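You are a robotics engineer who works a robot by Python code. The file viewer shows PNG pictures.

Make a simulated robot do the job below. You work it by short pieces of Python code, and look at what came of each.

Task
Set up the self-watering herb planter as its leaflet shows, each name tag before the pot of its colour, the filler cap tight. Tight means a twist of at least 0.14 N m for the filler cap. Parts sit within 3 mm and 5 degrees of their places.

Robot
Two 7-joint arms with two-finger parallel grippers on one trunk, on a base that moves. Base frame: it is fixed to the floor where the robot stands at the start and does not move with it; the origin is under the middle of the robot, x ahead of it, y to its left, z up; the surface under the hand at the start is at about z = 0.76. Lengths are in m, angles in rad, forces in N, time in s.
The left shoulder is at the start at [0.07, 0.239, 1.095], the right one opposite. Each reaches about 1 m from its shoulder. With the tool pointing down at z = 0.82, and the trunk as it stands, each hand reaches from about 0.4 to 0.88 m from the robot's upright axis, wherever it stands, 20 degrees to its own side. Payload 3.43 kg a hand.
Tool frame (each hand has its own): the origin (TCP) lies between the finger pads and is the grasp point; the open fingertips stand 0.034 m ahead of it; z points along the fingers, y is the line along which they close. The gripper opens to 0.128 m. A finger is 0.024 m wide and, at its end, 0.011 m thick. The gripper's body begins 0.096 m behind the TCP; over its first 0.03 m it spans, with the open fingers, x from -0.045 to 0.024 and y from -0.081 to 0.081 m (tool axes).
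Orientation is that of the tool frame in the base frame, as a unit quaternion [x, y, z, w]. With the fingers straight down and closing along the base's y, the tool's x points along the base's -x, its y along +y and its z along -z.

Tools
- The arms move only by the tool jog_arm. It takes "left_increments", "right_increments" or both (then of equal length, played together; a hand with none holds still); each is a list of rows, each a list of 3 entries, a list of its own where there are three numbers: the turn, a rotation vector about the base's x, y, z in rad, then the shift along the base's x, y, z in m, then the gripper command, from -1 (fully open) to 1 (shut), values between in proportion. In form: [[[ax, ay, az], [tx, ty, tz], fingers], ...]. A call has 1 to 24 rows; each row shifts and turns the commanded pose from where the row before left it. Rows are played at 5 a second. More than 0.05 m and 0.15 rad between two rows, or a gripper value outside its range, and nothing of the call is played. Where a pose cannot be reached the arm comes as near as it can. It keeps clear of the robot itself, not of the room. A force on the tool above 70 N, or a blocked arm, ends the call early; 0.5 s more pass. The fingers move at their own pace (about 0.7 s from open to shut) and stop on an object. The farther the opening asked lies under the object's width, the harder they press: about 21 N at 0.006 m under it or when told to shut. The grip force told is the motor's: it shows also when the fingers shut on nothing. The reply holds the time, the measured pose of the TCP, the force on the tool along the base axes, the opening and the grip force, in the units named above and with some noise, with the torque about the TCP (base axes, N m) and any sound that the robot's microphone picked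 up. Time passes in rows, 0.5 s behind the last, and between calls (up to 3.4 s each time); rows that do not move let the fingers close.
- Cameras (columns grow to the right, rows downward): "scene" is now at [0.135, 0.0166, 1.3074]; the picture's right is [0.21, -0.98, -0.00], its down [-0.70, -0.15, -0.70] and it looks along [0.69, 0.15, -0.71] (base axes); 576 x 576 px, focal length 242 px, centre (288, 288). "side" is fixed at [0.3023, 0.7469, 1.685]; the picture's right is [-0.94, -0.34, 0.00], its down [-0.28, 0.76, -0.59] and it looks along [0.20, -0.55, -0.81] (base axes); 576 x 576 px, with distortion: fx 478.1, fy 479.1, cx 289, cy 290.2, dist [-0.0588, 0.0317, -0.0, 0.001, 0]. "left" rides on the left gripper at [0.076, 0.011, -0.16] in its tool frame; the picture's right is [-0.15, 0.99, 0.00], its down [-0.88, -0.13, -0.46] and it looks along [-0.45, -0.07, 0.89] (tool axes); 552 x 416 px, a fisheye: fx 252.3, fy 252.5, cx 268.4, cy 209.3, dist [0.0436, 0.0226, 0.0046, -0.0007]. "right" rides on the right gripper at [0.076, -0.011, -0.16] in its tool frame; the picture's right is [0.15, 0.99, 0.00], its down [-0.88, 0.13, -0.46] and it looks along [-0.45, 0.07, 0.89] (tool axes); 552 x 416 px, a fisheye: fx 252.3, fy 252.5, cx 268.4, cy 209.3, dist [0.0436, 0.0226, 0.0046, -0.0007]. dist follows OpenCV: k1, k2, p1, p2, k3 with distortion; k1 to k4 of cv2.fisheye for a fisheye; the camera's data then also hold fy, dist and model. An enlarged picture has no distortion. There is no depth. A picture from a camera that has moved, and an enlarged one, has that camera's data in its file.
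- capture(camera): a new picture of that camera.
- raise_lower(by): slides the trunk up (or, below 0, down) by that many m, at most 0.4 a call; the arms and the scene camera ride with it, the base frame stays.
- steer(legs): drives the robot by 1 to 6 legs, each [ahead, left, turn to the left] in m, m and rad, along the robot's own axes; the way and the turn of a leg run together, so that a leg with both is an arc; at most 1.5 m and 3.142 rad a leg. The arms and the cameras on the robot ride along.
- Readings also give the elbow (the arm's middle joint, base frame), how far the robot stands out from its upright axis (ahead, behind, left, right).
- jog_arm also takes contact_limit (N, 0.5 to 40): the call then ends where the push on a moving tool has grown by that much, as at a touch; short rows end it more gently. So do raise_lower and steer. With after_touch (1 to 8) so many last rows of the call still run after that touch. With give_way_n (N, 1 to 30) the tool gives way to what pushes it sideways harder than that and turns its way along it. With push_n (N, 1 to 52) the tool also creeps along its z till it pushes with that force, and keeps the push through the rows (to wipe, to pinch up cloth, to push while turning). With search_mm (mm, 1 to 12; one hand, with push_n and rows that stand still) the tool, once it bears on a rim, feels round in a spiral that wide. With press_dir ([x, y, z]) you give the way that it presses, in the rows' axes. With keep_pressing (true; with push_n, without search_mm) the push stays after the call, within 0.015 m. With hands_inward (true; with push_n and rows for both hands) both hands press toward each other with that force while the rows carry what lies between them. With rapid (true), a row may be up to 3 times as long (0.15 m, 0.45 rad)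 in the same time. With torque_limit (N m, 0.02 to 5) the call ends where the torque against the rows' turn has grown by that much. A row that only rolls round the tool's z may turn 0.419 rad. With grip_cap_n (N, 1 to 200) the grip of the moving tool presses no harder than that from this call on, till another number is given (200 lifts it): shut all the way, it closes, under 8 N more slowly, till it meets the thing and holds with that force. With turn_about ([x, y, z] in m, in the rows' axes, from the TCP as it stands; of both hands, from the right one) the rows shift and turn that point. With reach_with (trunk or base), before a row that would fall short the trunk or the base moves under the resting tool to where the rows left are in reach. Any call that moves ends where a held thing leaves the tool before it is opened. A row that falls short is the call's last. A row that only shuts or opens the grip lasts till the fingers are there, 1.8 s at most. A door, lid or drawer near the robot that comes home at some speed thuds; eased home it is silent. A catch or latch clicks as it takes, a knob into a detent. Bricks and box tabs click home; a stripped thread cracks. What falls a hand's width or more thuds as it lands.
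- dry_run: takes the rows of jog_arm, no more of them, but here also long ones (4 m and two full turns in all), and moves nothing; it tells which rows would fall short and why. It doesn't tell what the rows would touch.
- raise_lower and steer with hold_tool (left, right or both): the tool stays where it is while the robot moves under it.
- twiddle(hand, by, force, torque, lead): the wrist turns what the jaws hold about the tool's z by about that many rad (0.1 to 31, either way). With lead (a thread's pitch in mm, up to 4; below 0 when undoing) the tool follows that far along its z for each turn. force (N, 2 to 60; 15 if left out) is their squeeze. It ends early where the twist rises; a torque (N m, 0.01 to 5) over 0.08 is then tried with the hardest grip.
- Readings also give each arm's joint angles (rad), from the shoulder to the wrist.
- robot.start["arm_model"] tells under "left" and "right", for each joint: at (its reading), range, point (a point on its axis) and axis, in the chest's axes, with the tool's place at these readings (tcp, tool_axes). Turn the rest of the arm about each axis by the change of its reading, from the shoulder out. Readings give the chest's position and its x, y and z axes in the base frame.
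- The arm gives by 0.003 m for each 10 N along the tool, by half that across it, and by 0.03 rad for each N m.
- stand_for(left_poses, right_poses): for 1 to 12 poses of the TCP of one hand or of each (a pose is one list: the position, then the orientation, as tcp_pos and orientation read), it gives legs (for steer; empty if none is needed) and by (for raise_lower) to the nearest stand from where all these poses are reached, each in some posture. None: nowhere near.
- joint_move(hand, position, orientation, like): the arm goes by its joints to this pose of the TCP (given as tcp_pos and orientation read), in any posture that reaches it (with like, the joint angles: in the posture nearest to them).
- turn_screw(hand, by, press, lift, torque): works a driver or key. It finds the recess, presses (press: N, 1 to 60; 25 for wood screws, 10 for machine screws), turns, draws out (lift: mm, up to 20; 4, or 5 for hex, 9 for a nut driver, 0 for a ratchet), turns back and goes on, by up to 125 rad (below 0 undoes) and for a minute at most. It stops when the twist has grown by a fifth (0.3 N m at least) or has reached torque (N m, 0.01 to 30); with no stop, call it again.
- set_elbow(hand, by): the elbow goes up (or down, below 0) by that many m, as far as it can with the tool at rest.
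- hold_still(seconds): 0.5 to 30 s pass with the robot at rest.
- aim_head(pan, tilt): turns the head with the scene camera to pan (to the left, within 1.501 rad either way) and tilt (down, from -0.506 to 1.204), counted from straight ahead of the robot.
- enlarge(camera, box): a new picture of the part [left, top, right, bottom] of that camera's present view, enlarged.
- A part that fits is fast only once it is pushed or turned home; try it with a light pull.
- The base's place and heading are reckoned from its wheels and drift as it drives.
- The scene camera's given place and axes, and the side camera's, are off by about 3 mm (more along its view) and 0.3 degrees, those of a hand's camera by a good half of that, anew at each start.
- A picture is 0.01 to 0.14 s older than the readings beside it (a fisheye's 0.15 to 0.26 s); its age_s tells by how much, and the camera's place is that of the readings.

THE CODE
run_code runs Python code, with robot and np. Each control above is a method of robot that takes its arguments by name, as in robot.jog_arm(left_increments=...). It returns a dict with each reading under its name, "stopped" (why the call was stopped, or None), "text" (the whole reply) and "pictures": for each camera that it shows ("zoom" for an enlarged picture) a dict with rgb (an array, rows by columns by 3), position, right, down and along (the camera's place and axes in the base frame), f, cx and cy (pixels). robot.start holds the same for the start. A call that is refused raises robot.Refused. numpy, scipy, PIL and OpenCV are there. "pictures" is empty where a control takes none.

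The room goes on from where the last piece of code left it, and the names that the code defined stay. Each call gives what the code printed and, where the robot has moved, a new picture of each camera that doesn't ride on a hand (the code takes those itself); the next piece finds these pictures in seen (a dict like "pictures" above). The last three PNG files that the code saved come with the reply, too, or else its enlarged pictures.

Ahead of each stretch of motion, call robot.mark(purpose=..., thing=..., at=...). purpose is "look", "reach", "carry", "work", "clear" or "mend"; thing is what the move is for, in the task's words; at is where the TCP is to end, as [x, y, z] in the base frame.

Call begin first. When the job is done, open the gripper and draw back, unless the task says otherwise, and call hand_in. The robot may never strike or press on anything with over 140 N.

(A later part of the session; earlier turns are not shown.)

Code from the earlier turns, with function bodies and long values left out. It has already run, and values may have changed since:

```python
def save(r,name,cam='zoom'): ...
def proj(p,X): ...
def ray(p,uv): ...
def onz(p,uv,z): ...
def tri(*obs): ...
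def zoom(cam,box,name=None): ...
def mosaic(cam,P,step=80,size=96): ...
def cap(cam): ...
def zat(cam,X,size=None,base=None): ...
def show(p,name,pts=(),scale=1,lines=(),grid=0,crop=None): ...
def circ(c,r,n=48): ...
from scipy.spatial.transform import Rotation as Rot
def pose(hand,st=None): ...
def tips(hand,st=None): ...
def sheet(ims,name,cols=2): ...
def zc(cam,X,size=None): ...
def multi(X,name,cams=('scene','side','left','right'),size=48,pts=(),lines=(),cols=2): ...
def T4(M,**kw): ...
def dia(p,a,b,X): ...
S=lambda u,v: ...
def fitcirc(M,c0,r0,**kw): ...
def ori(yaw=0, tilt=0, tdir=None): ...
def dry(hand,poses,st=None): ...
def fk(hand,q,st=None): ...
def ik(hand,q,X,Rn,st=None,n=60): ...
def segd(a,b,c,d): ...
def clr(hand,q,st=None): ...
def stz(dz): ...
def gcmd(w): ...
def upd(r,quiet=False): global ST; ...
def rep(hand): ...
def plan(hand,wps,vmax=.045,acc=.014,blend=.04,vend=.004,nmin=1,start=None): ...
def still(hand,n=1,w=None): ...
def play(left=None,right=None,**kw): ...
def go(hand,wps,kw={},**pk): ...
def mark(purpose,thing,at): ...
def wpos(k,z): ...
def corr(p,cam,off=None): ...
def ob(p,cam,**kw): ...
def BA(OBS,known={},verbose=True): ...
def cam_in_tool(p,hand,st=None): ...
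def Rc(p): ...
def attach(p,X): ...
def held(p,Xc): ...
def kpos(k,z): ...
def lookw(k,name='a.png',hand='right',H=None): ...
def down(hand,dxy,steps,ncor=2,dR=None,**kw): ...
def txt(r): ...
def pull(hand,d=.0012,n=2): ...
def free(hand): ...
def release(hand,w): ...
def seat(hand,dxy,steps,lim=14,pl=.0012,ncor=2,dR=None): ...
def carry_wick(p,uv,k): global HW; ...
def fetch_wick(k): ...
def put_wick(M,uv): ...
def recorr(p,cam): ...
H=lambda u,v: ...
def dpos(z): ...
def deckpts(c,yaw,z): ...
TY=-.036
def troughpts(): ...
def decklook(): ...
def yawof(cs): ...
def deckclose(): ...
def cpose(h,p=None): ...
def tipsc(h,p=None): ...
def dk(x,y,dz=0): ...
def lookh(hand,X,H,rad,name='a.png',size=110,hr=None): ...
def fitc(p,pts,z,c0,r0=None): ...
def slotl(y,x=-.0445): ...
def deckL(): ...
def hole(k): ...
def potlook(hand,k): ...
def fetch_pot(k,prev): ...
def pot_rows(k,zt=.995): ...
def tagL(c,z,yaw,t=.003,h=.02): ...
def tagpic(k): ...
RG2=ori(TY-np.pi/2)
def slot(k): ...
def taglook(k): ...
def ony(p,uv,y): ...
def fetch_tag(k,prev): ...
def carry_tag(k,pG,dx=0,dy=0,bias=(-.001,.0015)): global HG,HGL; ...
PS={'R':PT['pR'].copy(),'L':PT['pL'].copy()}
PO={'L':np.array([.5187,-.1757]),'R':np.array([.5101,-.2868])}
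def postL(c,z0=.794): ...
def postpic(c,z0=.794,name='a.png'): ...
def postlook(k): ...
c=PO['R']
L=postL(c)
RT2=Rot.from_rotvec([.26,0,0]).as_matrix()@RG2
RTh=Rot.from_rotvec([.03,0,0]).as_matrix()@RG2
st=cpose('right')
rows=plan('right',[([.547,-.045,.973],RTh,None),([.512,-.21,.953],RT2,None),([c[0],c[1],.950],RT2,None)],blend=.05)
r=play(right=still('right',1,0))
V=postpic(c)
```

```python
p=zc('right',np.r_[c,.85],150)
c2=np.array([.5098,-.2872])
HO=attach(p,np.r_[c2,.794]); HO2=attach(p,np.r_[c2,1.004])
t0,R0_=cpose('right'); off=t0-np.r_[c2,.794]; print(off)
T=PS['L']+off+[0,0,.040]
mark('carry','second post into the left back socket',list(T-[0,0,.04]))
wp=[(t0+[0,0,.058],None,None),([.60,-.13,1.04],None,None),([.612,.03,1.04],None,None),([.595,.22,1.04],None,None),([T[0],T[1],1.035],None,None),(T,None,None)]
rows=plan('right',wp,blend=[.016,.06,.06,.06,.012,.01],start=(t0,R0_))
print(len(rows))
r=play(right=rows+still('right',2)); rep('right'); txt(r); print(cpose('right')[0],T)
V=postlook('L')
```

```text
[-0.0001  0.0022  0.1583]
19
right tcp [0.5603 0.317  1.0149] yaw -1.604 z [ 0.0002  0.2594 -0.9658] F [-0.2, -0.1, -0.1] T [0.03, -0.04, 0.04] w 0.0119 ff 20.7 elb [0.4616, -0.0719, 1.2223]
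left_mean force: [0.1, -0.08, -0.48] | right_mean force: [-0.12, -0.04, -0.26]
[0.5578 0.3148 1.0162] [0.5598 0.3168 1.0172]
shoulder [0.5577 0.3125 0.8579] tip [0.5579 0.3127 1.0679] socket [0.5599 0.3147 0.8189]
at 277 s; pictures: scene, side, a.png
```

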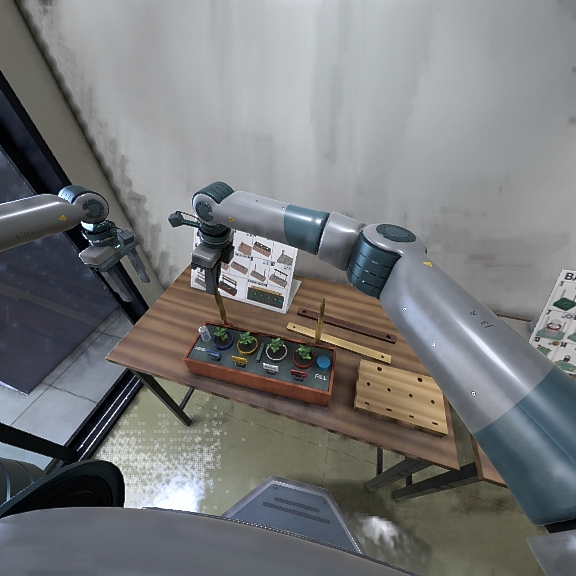

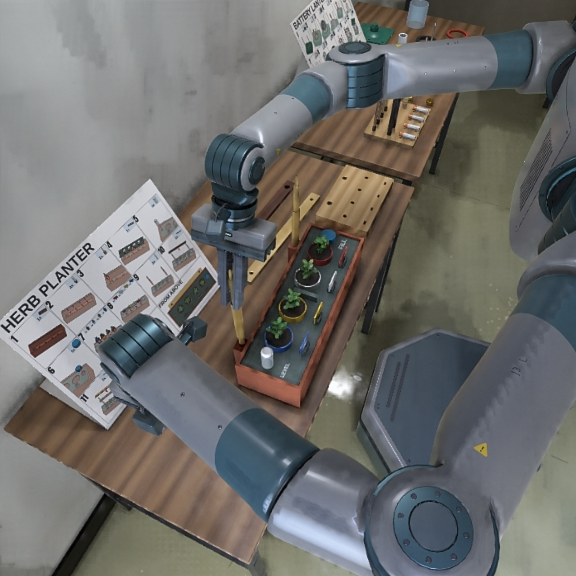

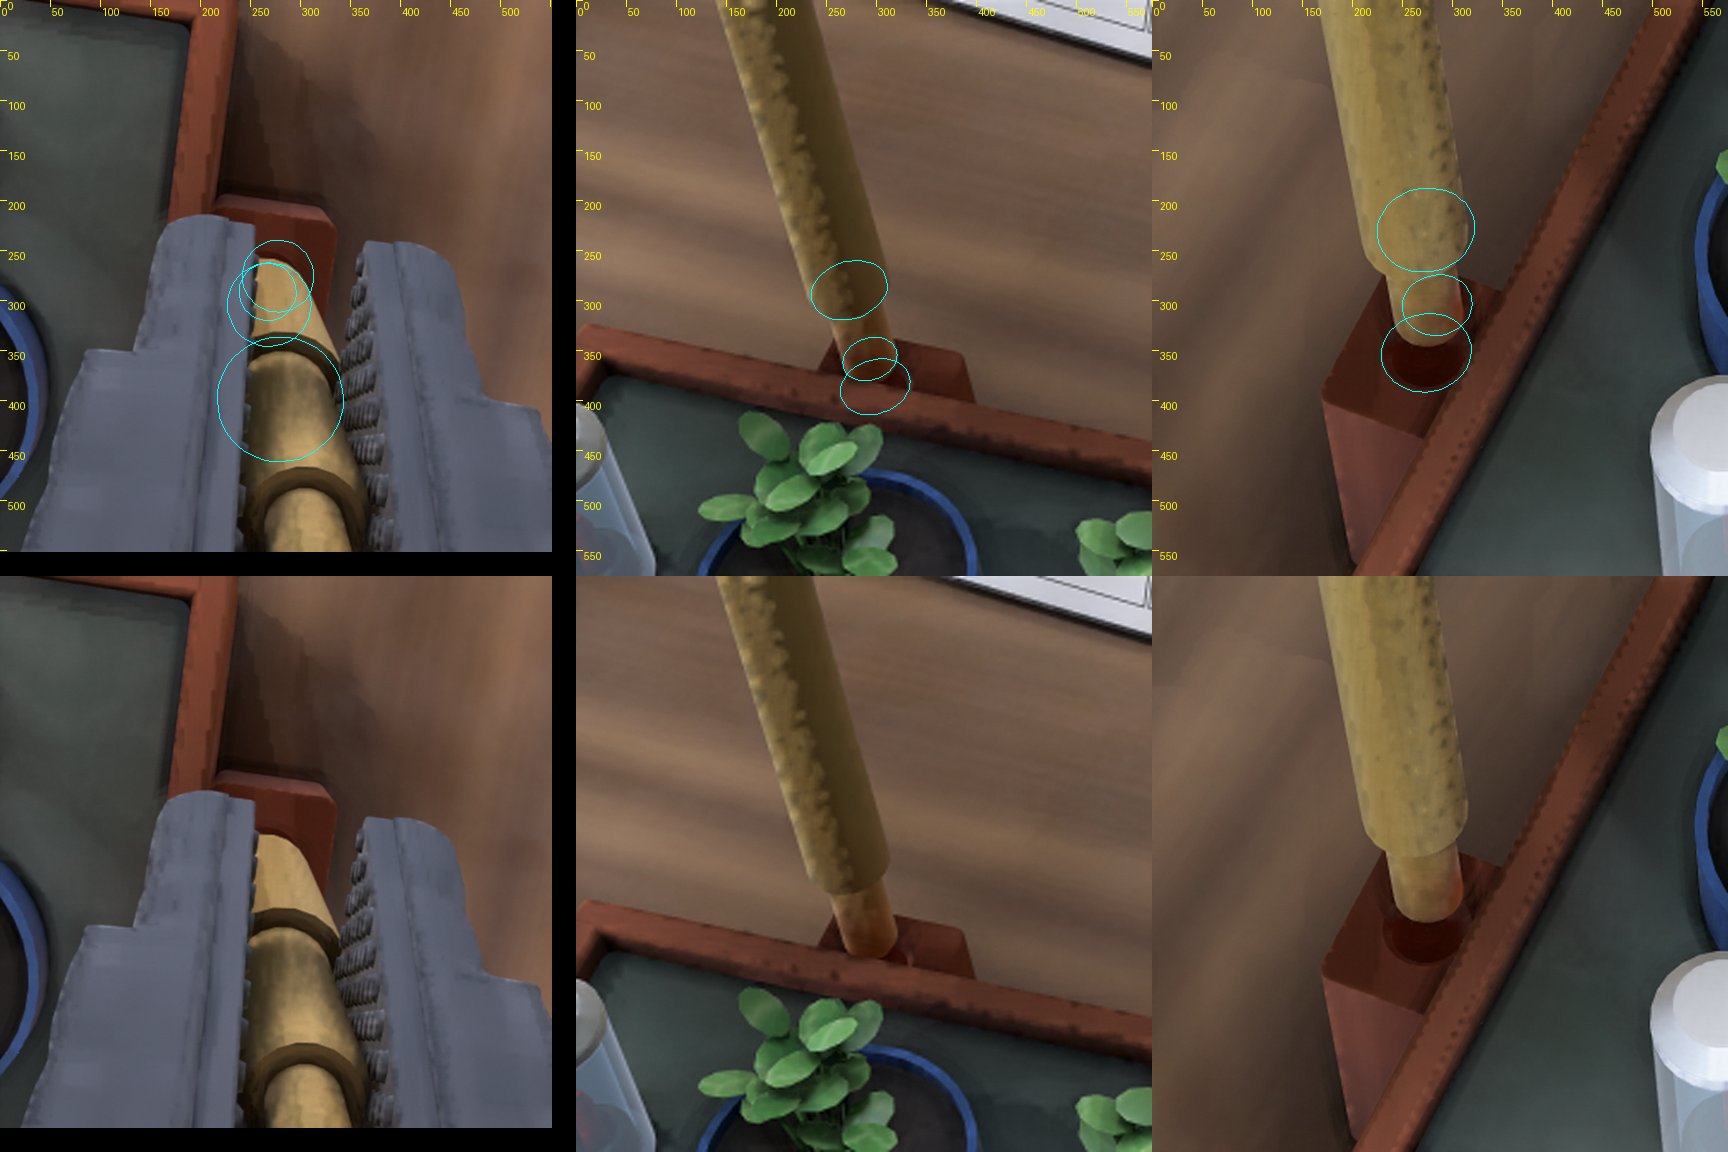

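```python
S=PS['L']
L=[circ(S,.0078),circ(S+[0,0,.039],.0082),circ(S+[0,0,.014],.006),circ(S+[0,0,.154],.0082)]
V=[zc('scene',S+[0,0,.03],32),zc('side',S+[0,0,.02],40)]
for q in V: q['rgb']=np.clip(255*(q['rgb']/255.)**.6,0,255).astype(np.uint8)
sheet([show(q,None,grid=50,lines=L,scale=1.4) for q in V]+[show(q,None,scale=1.4) for q in V],'a.png',2)
```

```text
at 277 s; pictures: a.png
```

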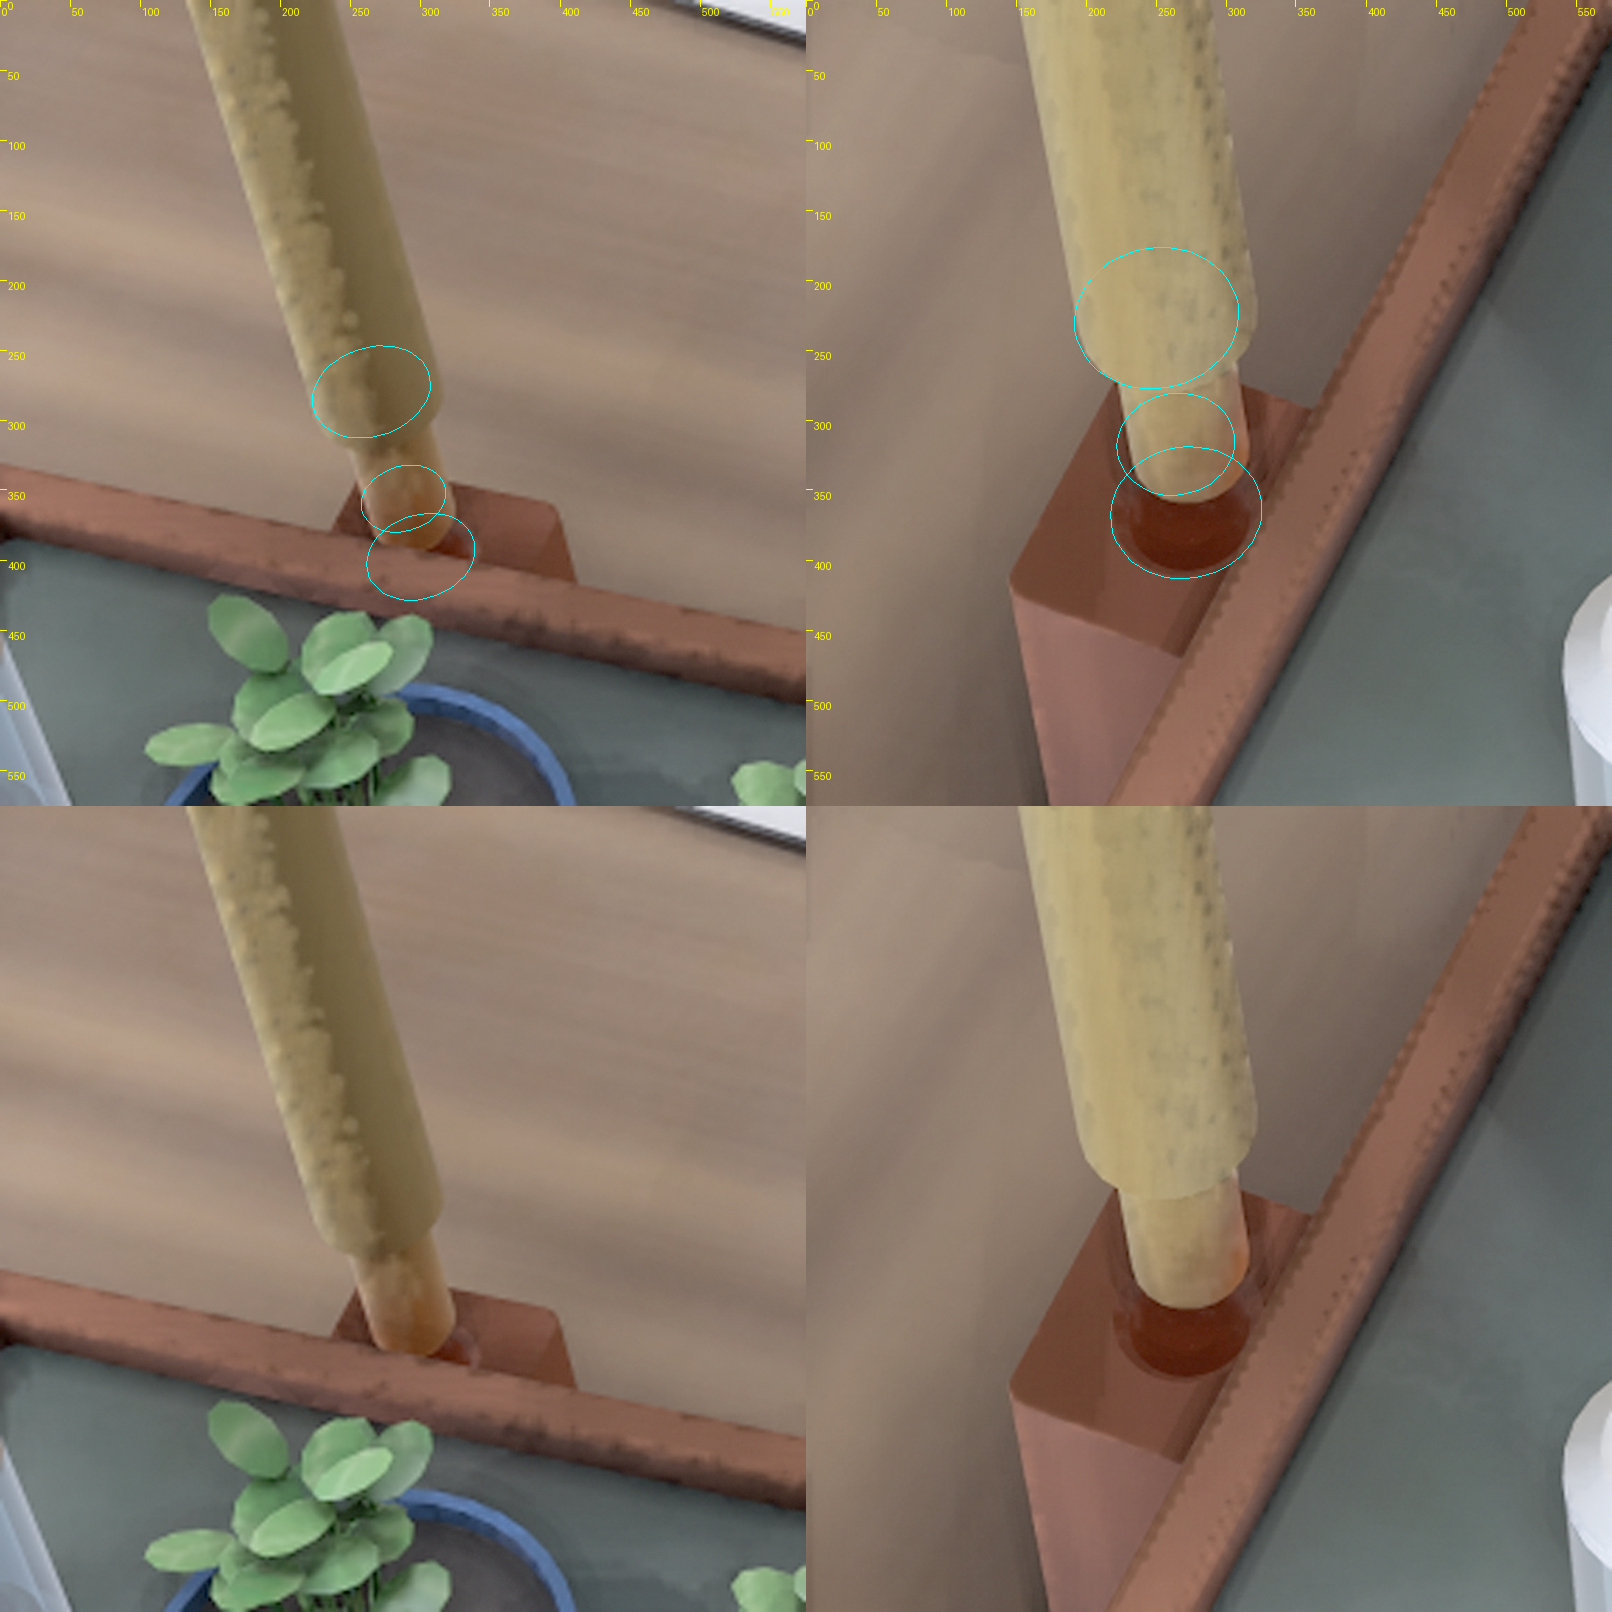

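```python
r=seat('right',(.001,.0012),[.004,.004,.005,.005,.005,.005,.004,.003,.003,.002,.002,.002,.001],lim=14)
print(r['stopped']); V=postlook('L')
```

```text
right tcp [0.5602 0.3171 0.9769] yaw -1.601 z [ 0.0012  0.258  -0.9661] F [-2.4, -1.3, 12.4] T [-0.07, -0.24, -0.01] w 0.0119 ff 21.6 elb [0.461, -0.0721, 1.2011]
heard: snap
None
shoulder [0.5592 0.3151 0.8192] tip [0.5588 0.3153 1.0292] socket [0.5599 0.3147 0.8189]
at 280 s; pictures: scene, side, a.png
```

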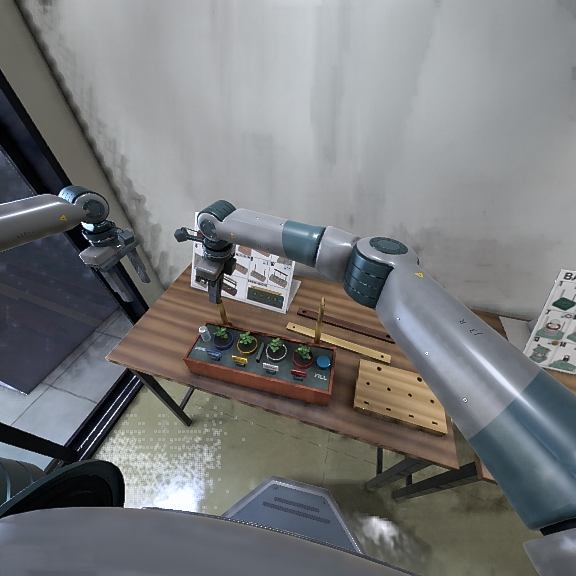

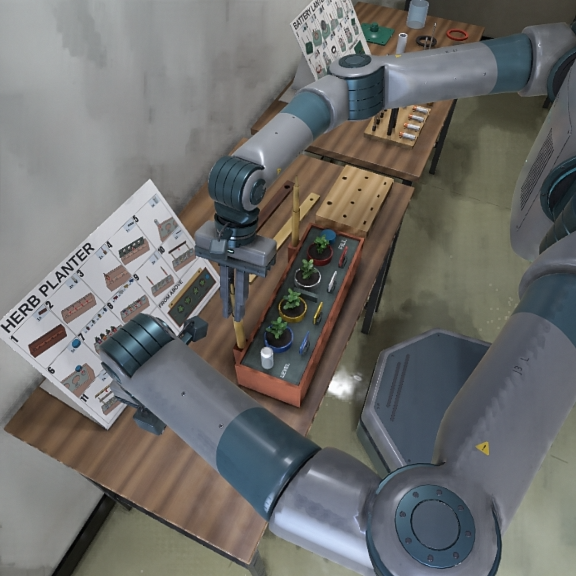

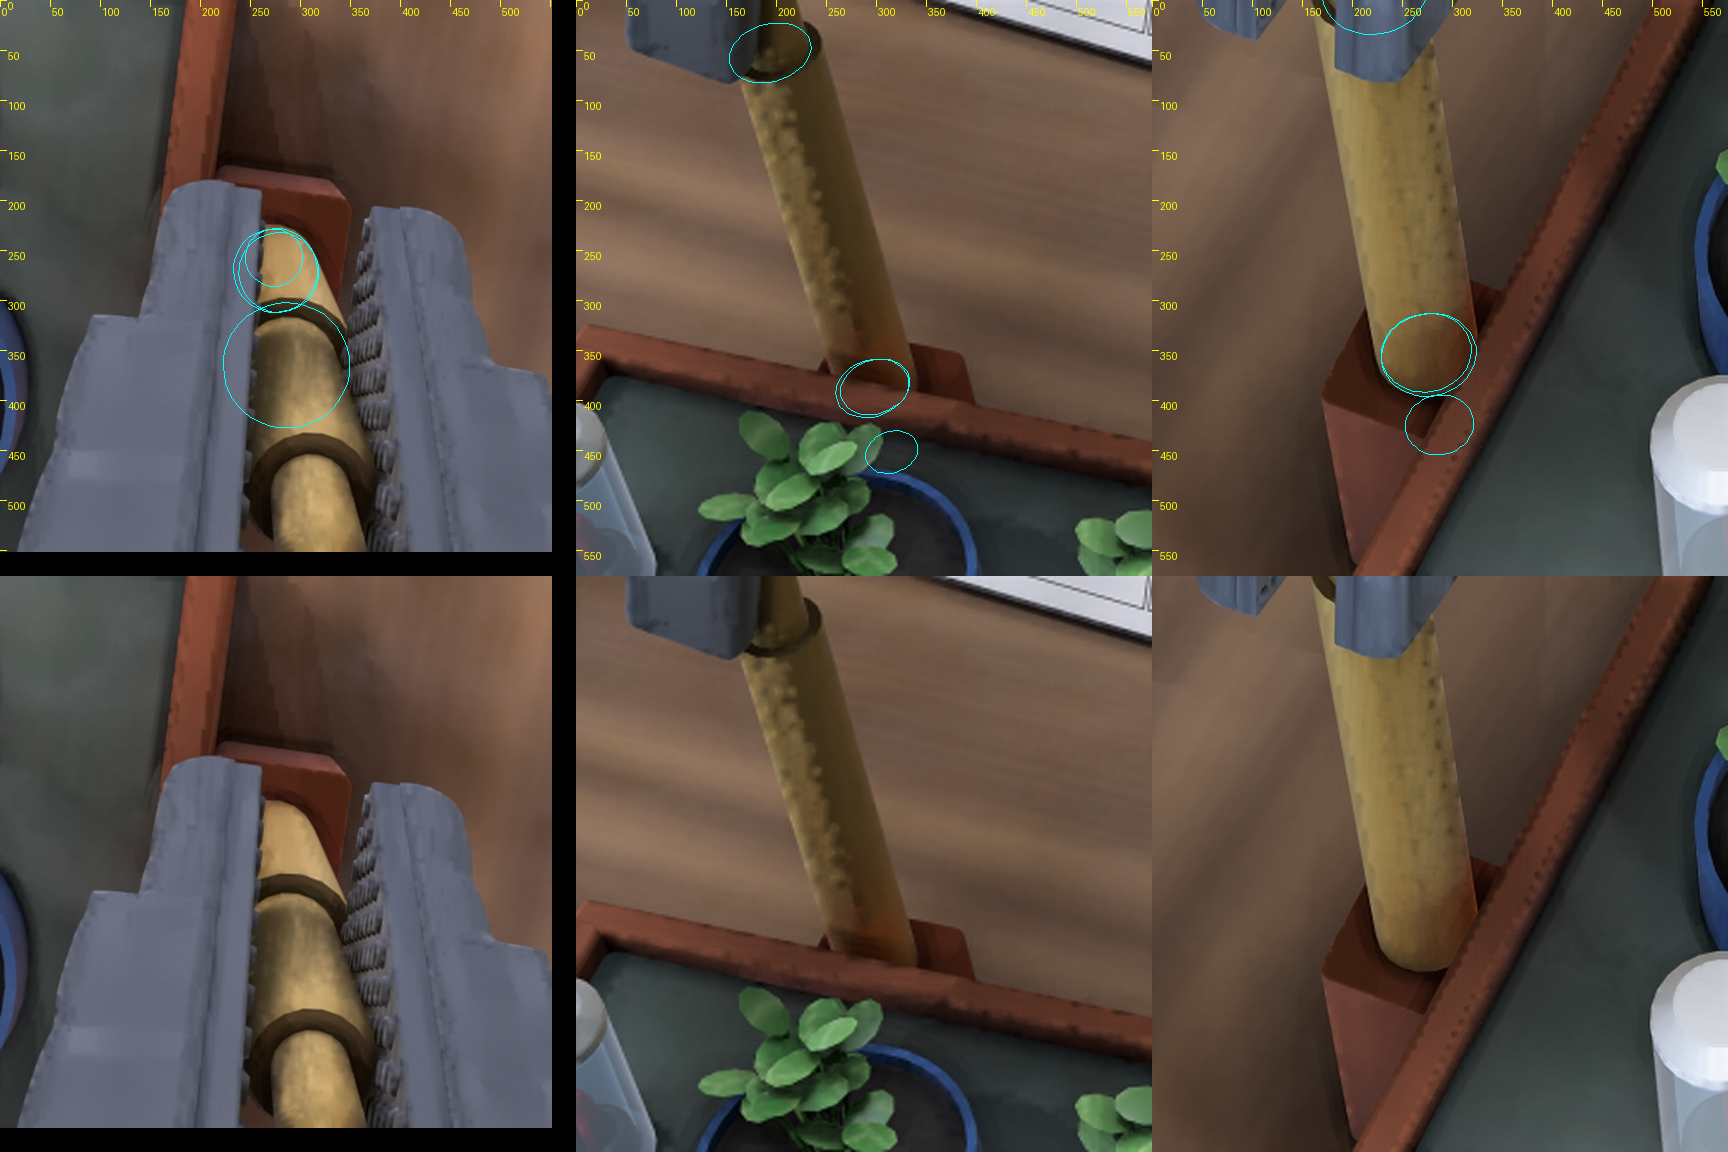

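```python
mark('work','light pull on the second post',[0.560,0.317,0.979])
r=pull('right',.0072,4)
DH=[np.array([.6554,-.2202,.772]),np.array([.7055,.0762,.772])]
LH=[np.array([.5758,-.196,.772]),np.array([.627,.098,.772])]
ims=[]
for cam,sz in (('scene',30),('side',36)):
    for H in DH+LH:
        q=zc(cam,H,sz); ims.append(show(q,None,grid=50,lines=[circ(H,.008)],scale=.8))
sheet(ims,'a.png',4)
```

```text
right tcp [0.5602 0.3171 0.9768] yaw -1.604 z [ 0.003   0.2566 -0.9665] F [-2.9, -2.2, -2.3] T [-0.03, -0.16, 0.04] w 0.0119 ff 20.7 elb [0.4607, -0.0722, 1.2029]
left_mean force: [0.01, -0.19, -0.32] | right_mean force: [-2.35, -1.16, -0.99]
at 281 s; pictures: scene, side, a.png
```

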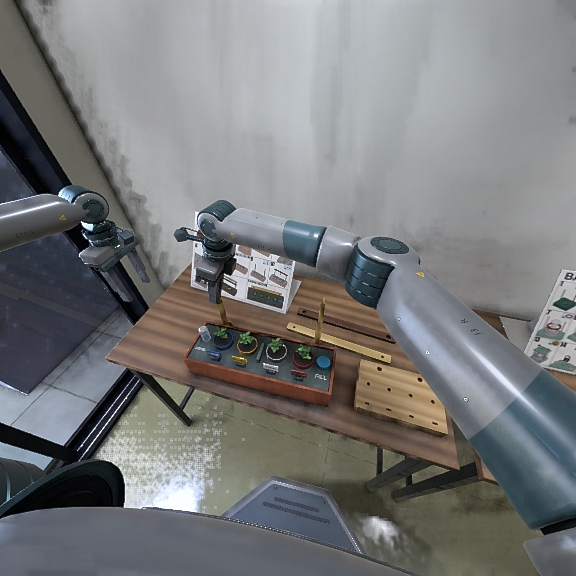

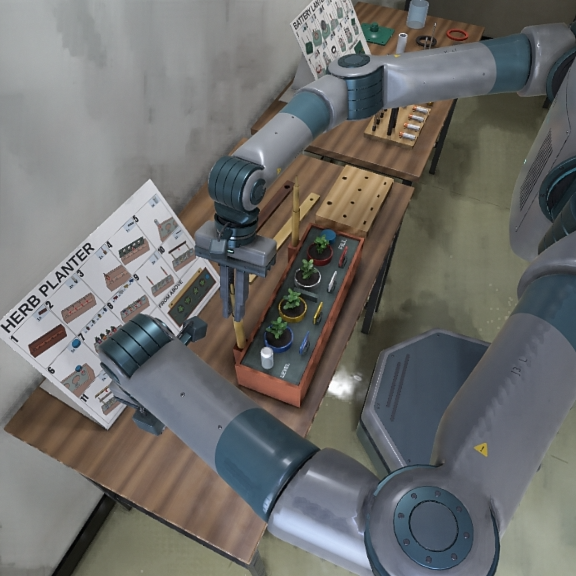

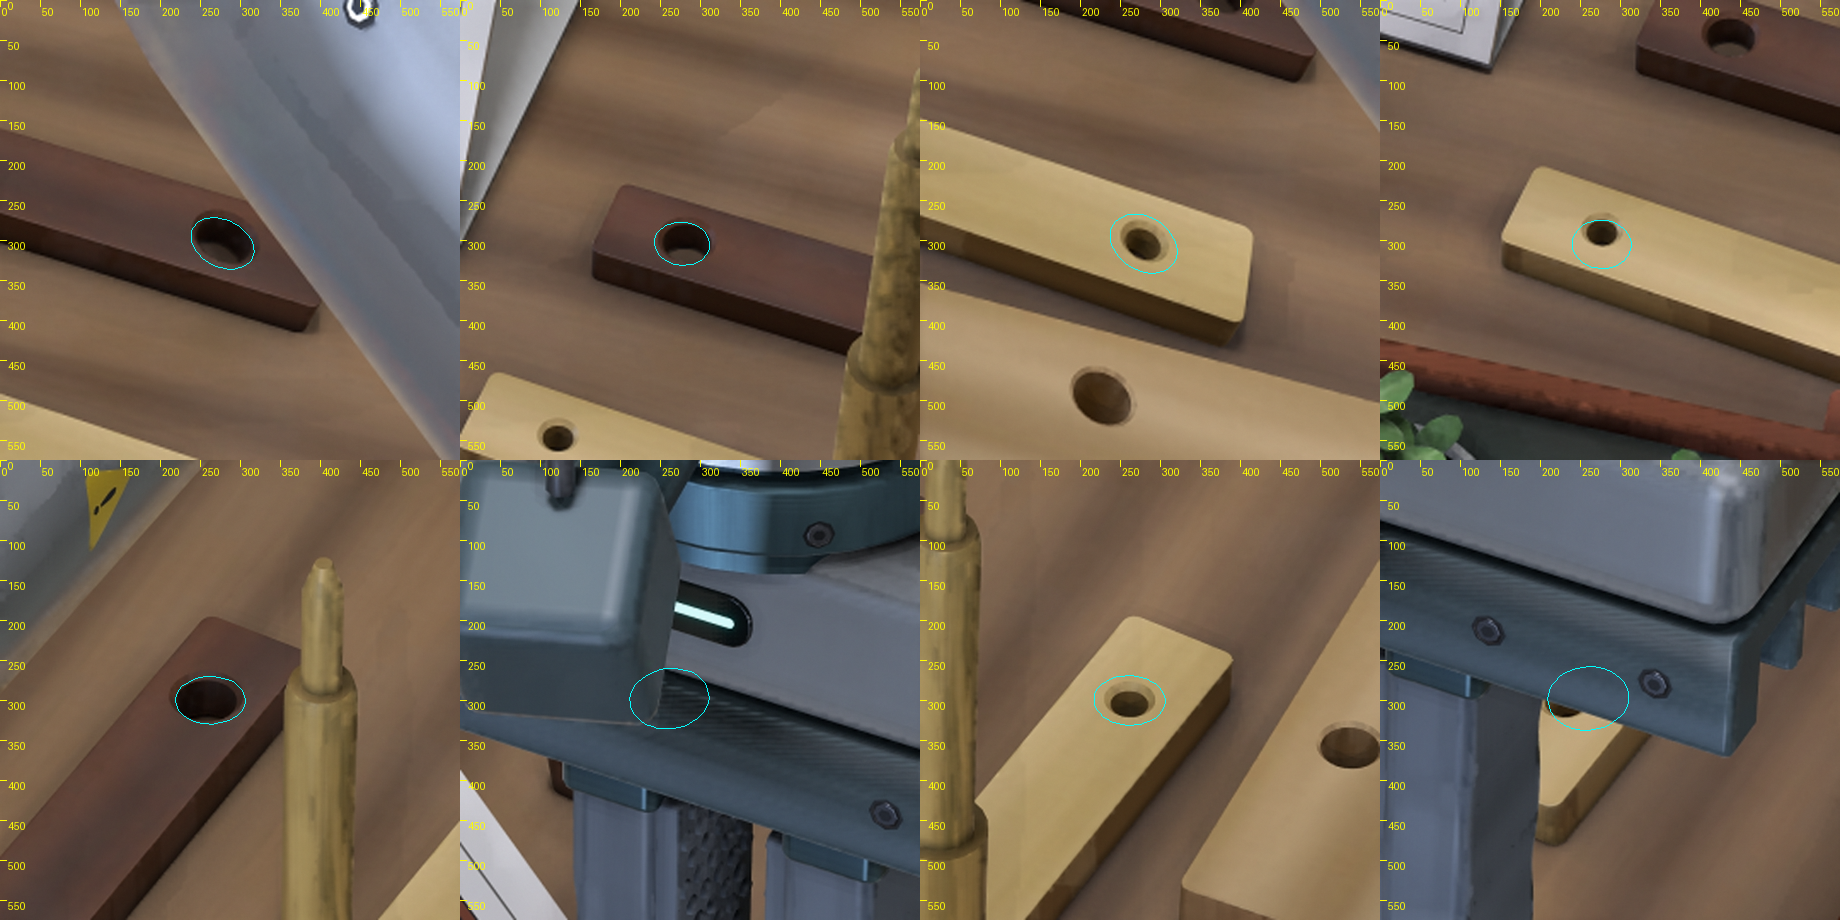

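```python
r=pull('right',.0011,1)
DCn=(DH[0]+DH[1])/2; dy=-np.arctan2(*(DH[1]-DH[0])[:2]); print(DCn,dy)
TC=(PS['L']+PS['R'])/2
def ro(y,t): return Rot.from_rotvec([0,0,y]).as_matrix()@Rot.from_rotvec([t,0,0]).as_matrix()@ori(-np.pi/2)
for tl in (0,.1,.2):
    print(tl,dry('right',[([.565,.26,1.0],ro(TY,.26)),([.66,.1,1.0],ro(-.1,.2)),([.68,-.07,.9],ro(dy,tl)),([.68,-.072,.796],ro(dy,tl)),([.68,-.05,1.07],ro(dy,tl)),([.555,.164,1.08],ro(TY,tl)),([.555,.164,.96],ro(TY,tl)),([.555,.164,1.0],ro(TY,tl)),([.62,0.0,1.08],ro(dy,tl)),([.6,-.05,.796],ro(dy,tl))])[:700])
```

```text
right tcp [0.5602 0.317  0.9769] yaw -1.604 z [ 0.003   0.2566 -0.9665] F [-3.2, -0.2, -4.9] T [0.05, -0.19, 0.02] w 0.0119 ff 21.0 elb [0.4632, -0.0738, 1.2039]
left_mean force: [0.43, 0.16, -0.32] | right_mean force: [-2.58, -0.61, -4.11]
[ 0.6804 -0.072   0.772 ] -0.16744563810019308
0 every row is in reach
0.1 every row is in reach
0.2 every row is in reach
at 282 s; pictures: scene, side
```

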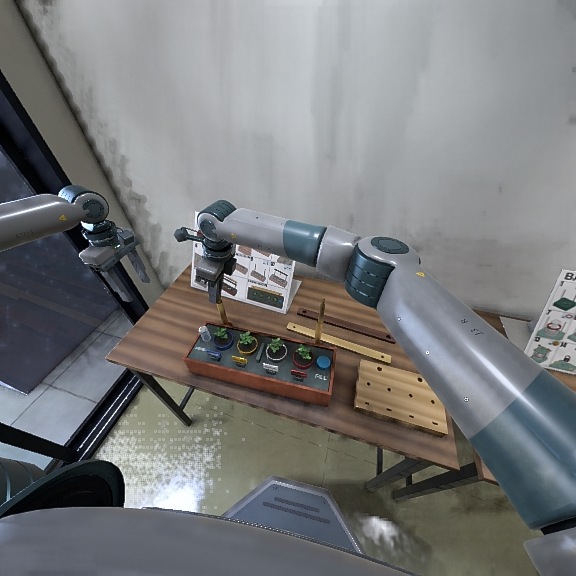

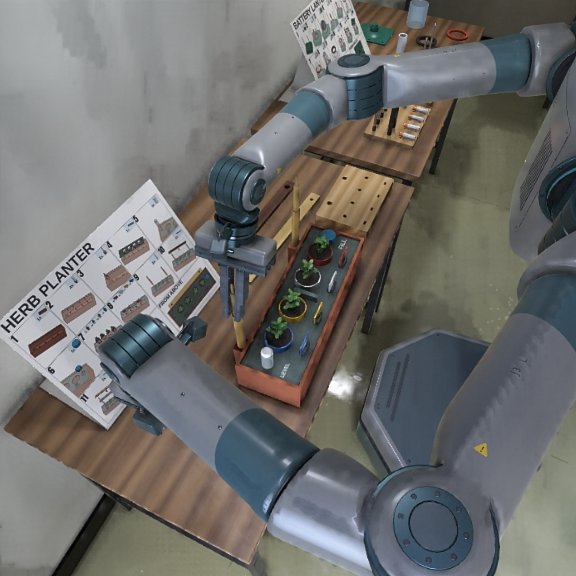

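```python
mark('clear','second post',[0.565,0.26,0.99])
release('right',.048)
TLT=.26
RD=ro(dy,TLT); u=(DH[1]-DH[0])/np.linalg.norm(DH[1]-DH[0])
G=DCn-u*.006+[.0003,.0003,0]; G[2]=.7975
mark('reach','dark rail',list(G))
rows=plan('right',[([.561,.262,.988],None,None),([.672,.10,.99],ro(-.1,TLT),None),([G[0]+.002,G[1]+.012,.87],RD,None),(G+[0,0,.008],RD,None)],blend=[.03,.07,.04,.01])
print(len(rows))
r=play(right=rows+still('right',1)); rep('right'); txt(r); print(cpose('right')[0],G)
def railL(H,r=.008,z=None):
    a,b=[np.array(h,float) for h in H]; u=(b-a)/np.linalg.norm(b-a); n=np.cross(u,[0,0,1.]); n/=np.linalg.norm(n)
    A=a-u*.02; B=b+u*.02
    def ln(P,Q): return [P+(Q-P)*s for s in np.linspace(0,1,25)]
    return [circ(a,r),circ(b,r),ln(A+n*.012,B+n*.012)+ln(B-n*.012,A-n*.012)+[A+n*.012]]
L=railL(DH)+tipsc('right')
V=[zc('right',DCn,140),zc('scene',DCn,40),zc('side',DCn,60)]
sheet([show(q,None,grid=50,lines=L) for q in V],'a.png',3)
```

```text
15
right tcp [ 0.6802 -0.0778  0.8094] yaw -1.741 z [ 0.0432  0.2593 -0.9648] F [-0.4, 0.2, -0.2] T [-0.01, 0.01, 0.01] w 0.0478 ff 0.1 elb [0.4481, -0.3882, 1.1096]

[ 0.6784 -0.0766  0.8095] [ 0.6798 -0.0776  0.7975]
at 287 s; pictures: scene, side, a.png
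```

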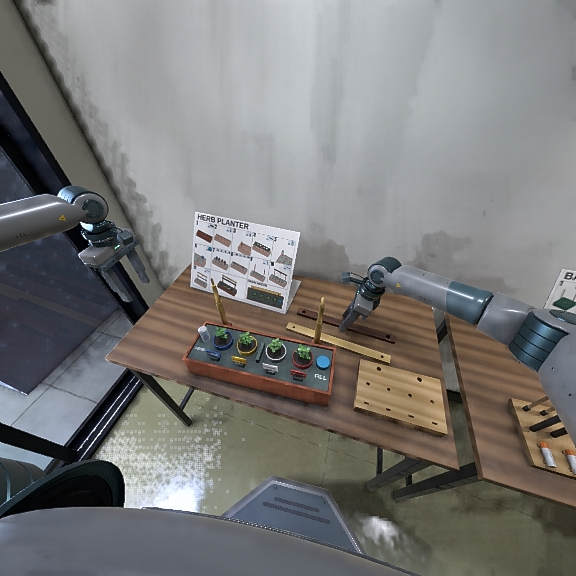

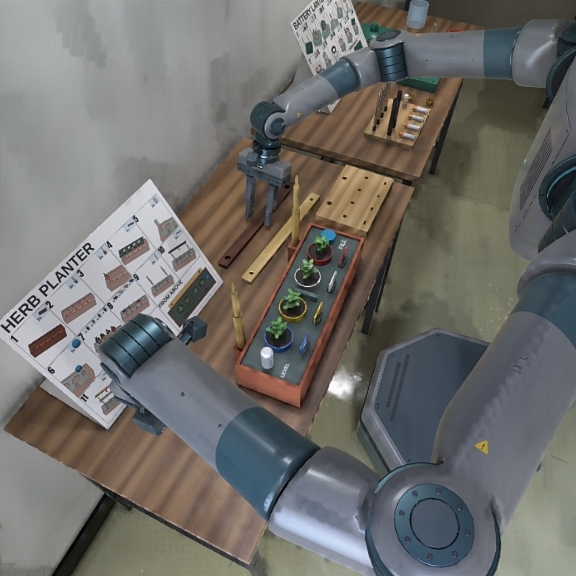

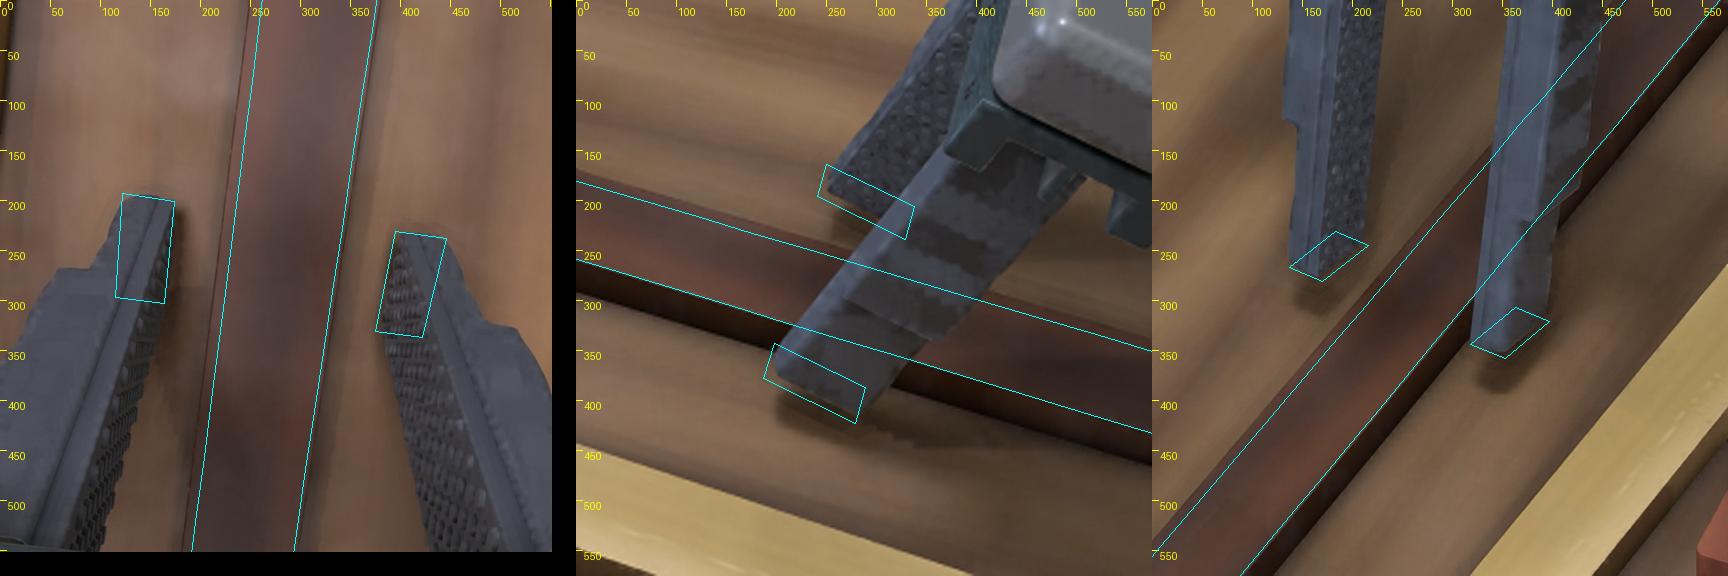

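```python
r=seat('right',(.0005,0),[.006,.004,.0015],lim=6)
r=play(right=still('right',1,0)); rep('right'); txt(r); print(cpose('right')[0])
PT={k:PS[k]+[0,0,.210] for k in PS}
ims=[];VV={}
for cam,sz in (('scene',30),('side',36)):
    for n,H in (('d0',DH[0]),('d1',DH[1]),('R',PT['R']-[0,0,.01]),('L',PT['L']-[0,0,.01])):
        q=zc(cam,H,sz); VV[cam,n]=q
        ims.append(show(q,None,grid=50,lines=[circ(H,.008)] if n[0]=='d' else postL(PS[n],PS[n][2]),scale=.8))
sheet(ims,'a.png',4)
q=zc('right',DH[1],80); VV['right','d1']=q
sheet([show(q,None,grid=50,lines=railL(DH)),show(zc('scene',np.array([.745,.33,.85]),70),None),show(cap('right'),None)],'b.png',3)
```

```text
right tcp [ 0.6814 -0.0787  0.7964] yaw -1.741 z [ 0.0432  0.2593 -0.9648] F [0.0, -0.7, 0.8] T [-0.03, -0.02, -0.03] w 0.0478 ff 0.0 elb [0.4455, -0.3855, 1.1034]

right tcp [ 0.6815 -0.0783  0.7962] yaw -1.740 z [ 0.0417  0.2581 -0.9652] F [0.5, -0.6, -0.5] T [0.01, -0.02, 0.01] w 0.0273 ff 20.6 elb [0.4445, -0.3827, 1.1032]
left_mean force: [-0.14, -0.16, -0.27] | right_mean force: [0.09, -0.58, 0.04]
[ 0.6794 -0.0763  0.7983]
at 289 s; pictures: scene, side, a.png, b.png
```

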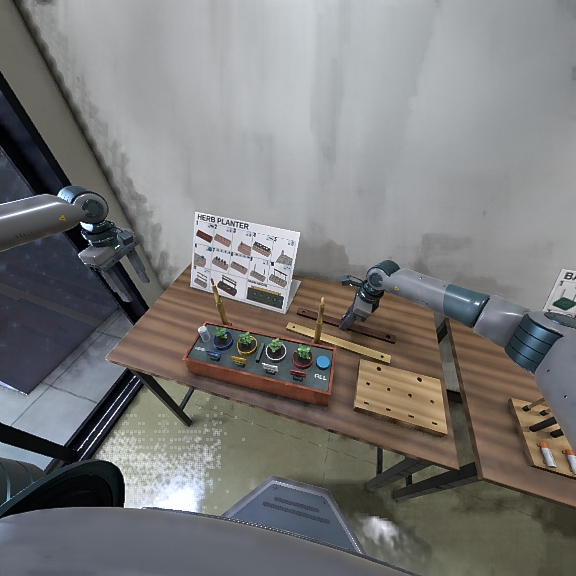

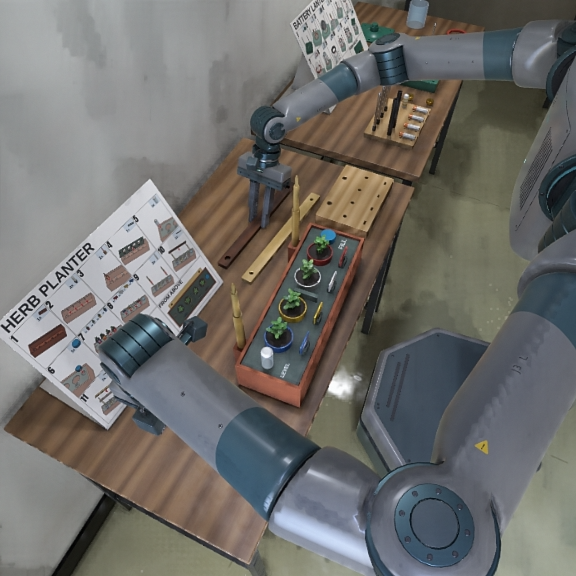

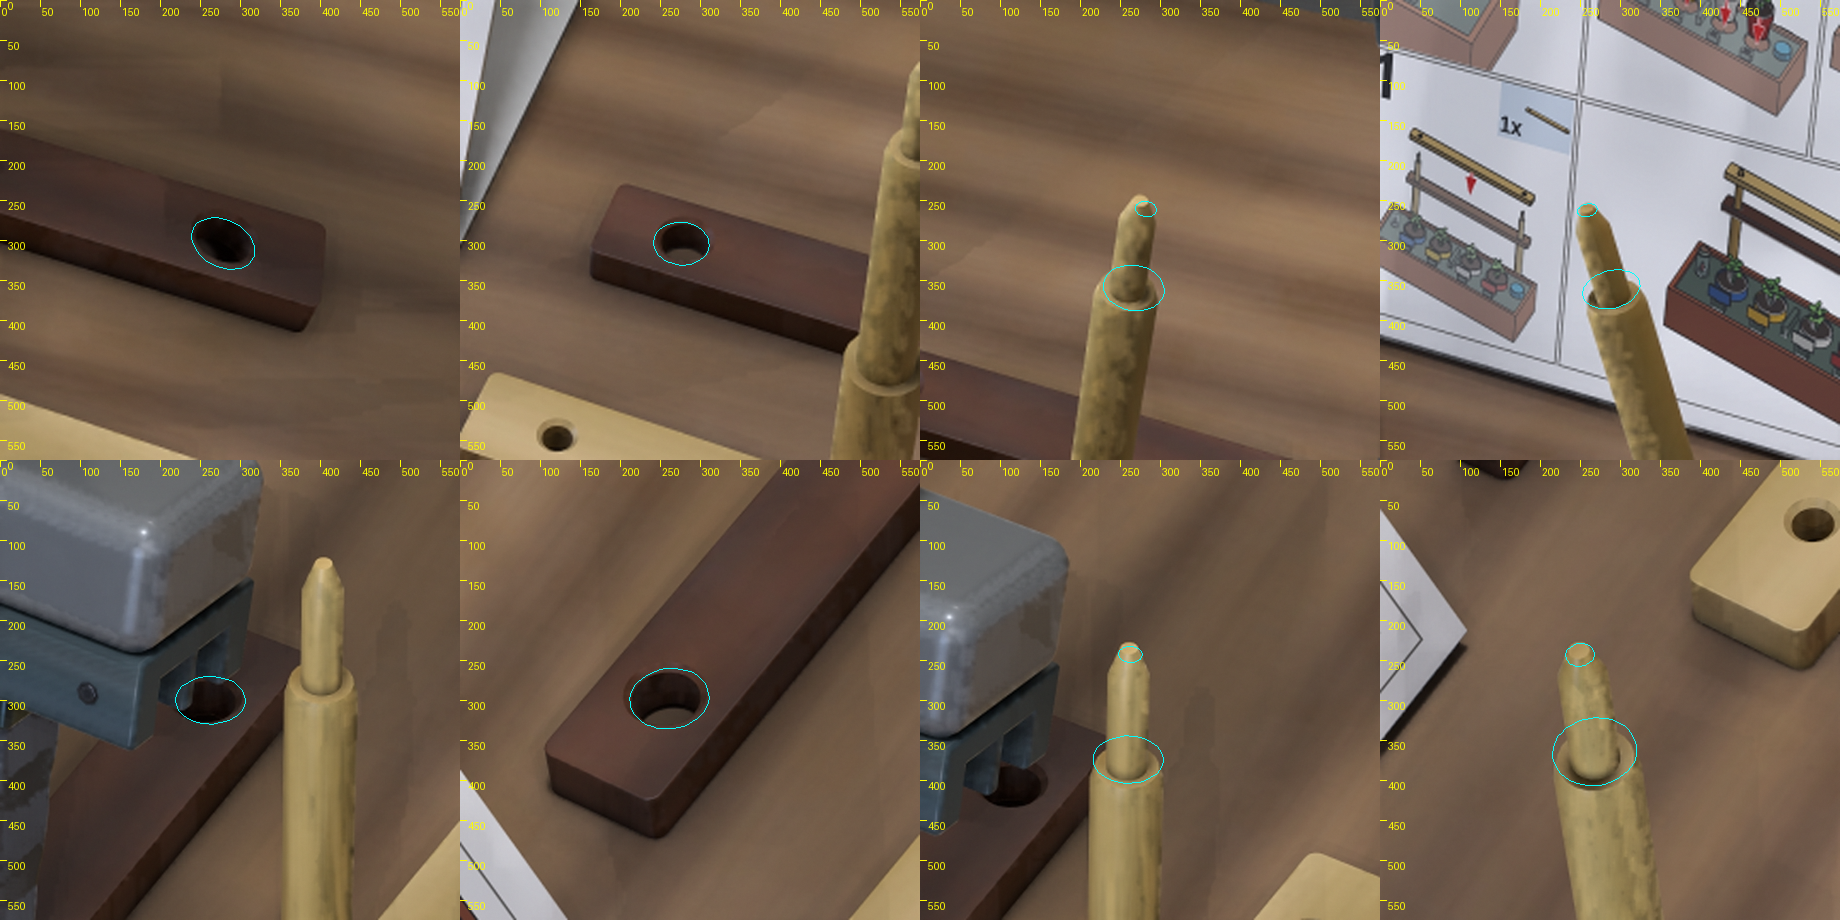

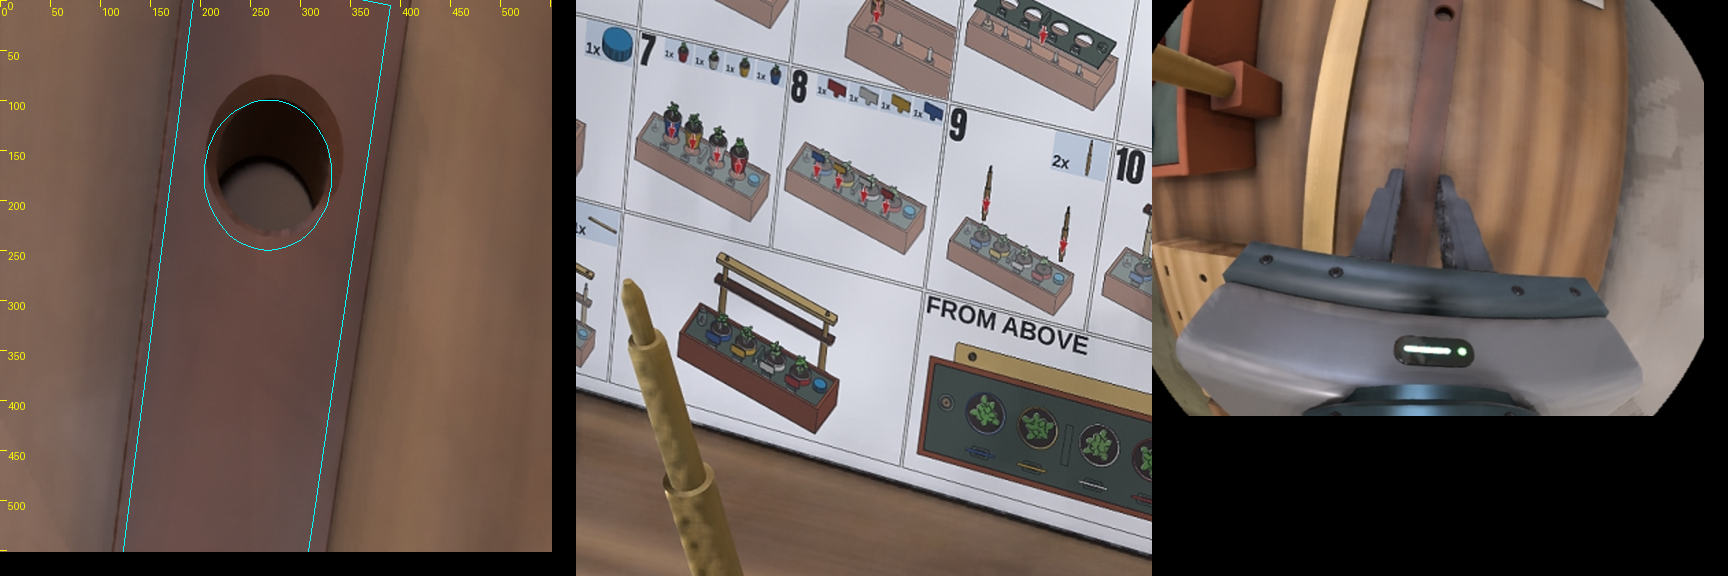

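```python
ims=[]
for n in('R','L'):
    for cam in('scene','side'):
        ims.append(show(VV[cam,n],None,scale=4,crop=(220,200,320,300)))
for n in('d0','d1'):
    for cam in('scene','side'):
        q=dict(VV[cam,n]); q['rgb']=np.clip(255*(q['rgb']/255.)**.5,0,255).astype(np.uint8)
        ims.append(show(q,None,scale=3,crop=(200,230,333,363)))
sheet(ims,'a.png',4)
```

```text
at 289 s; pictures: a.png
```

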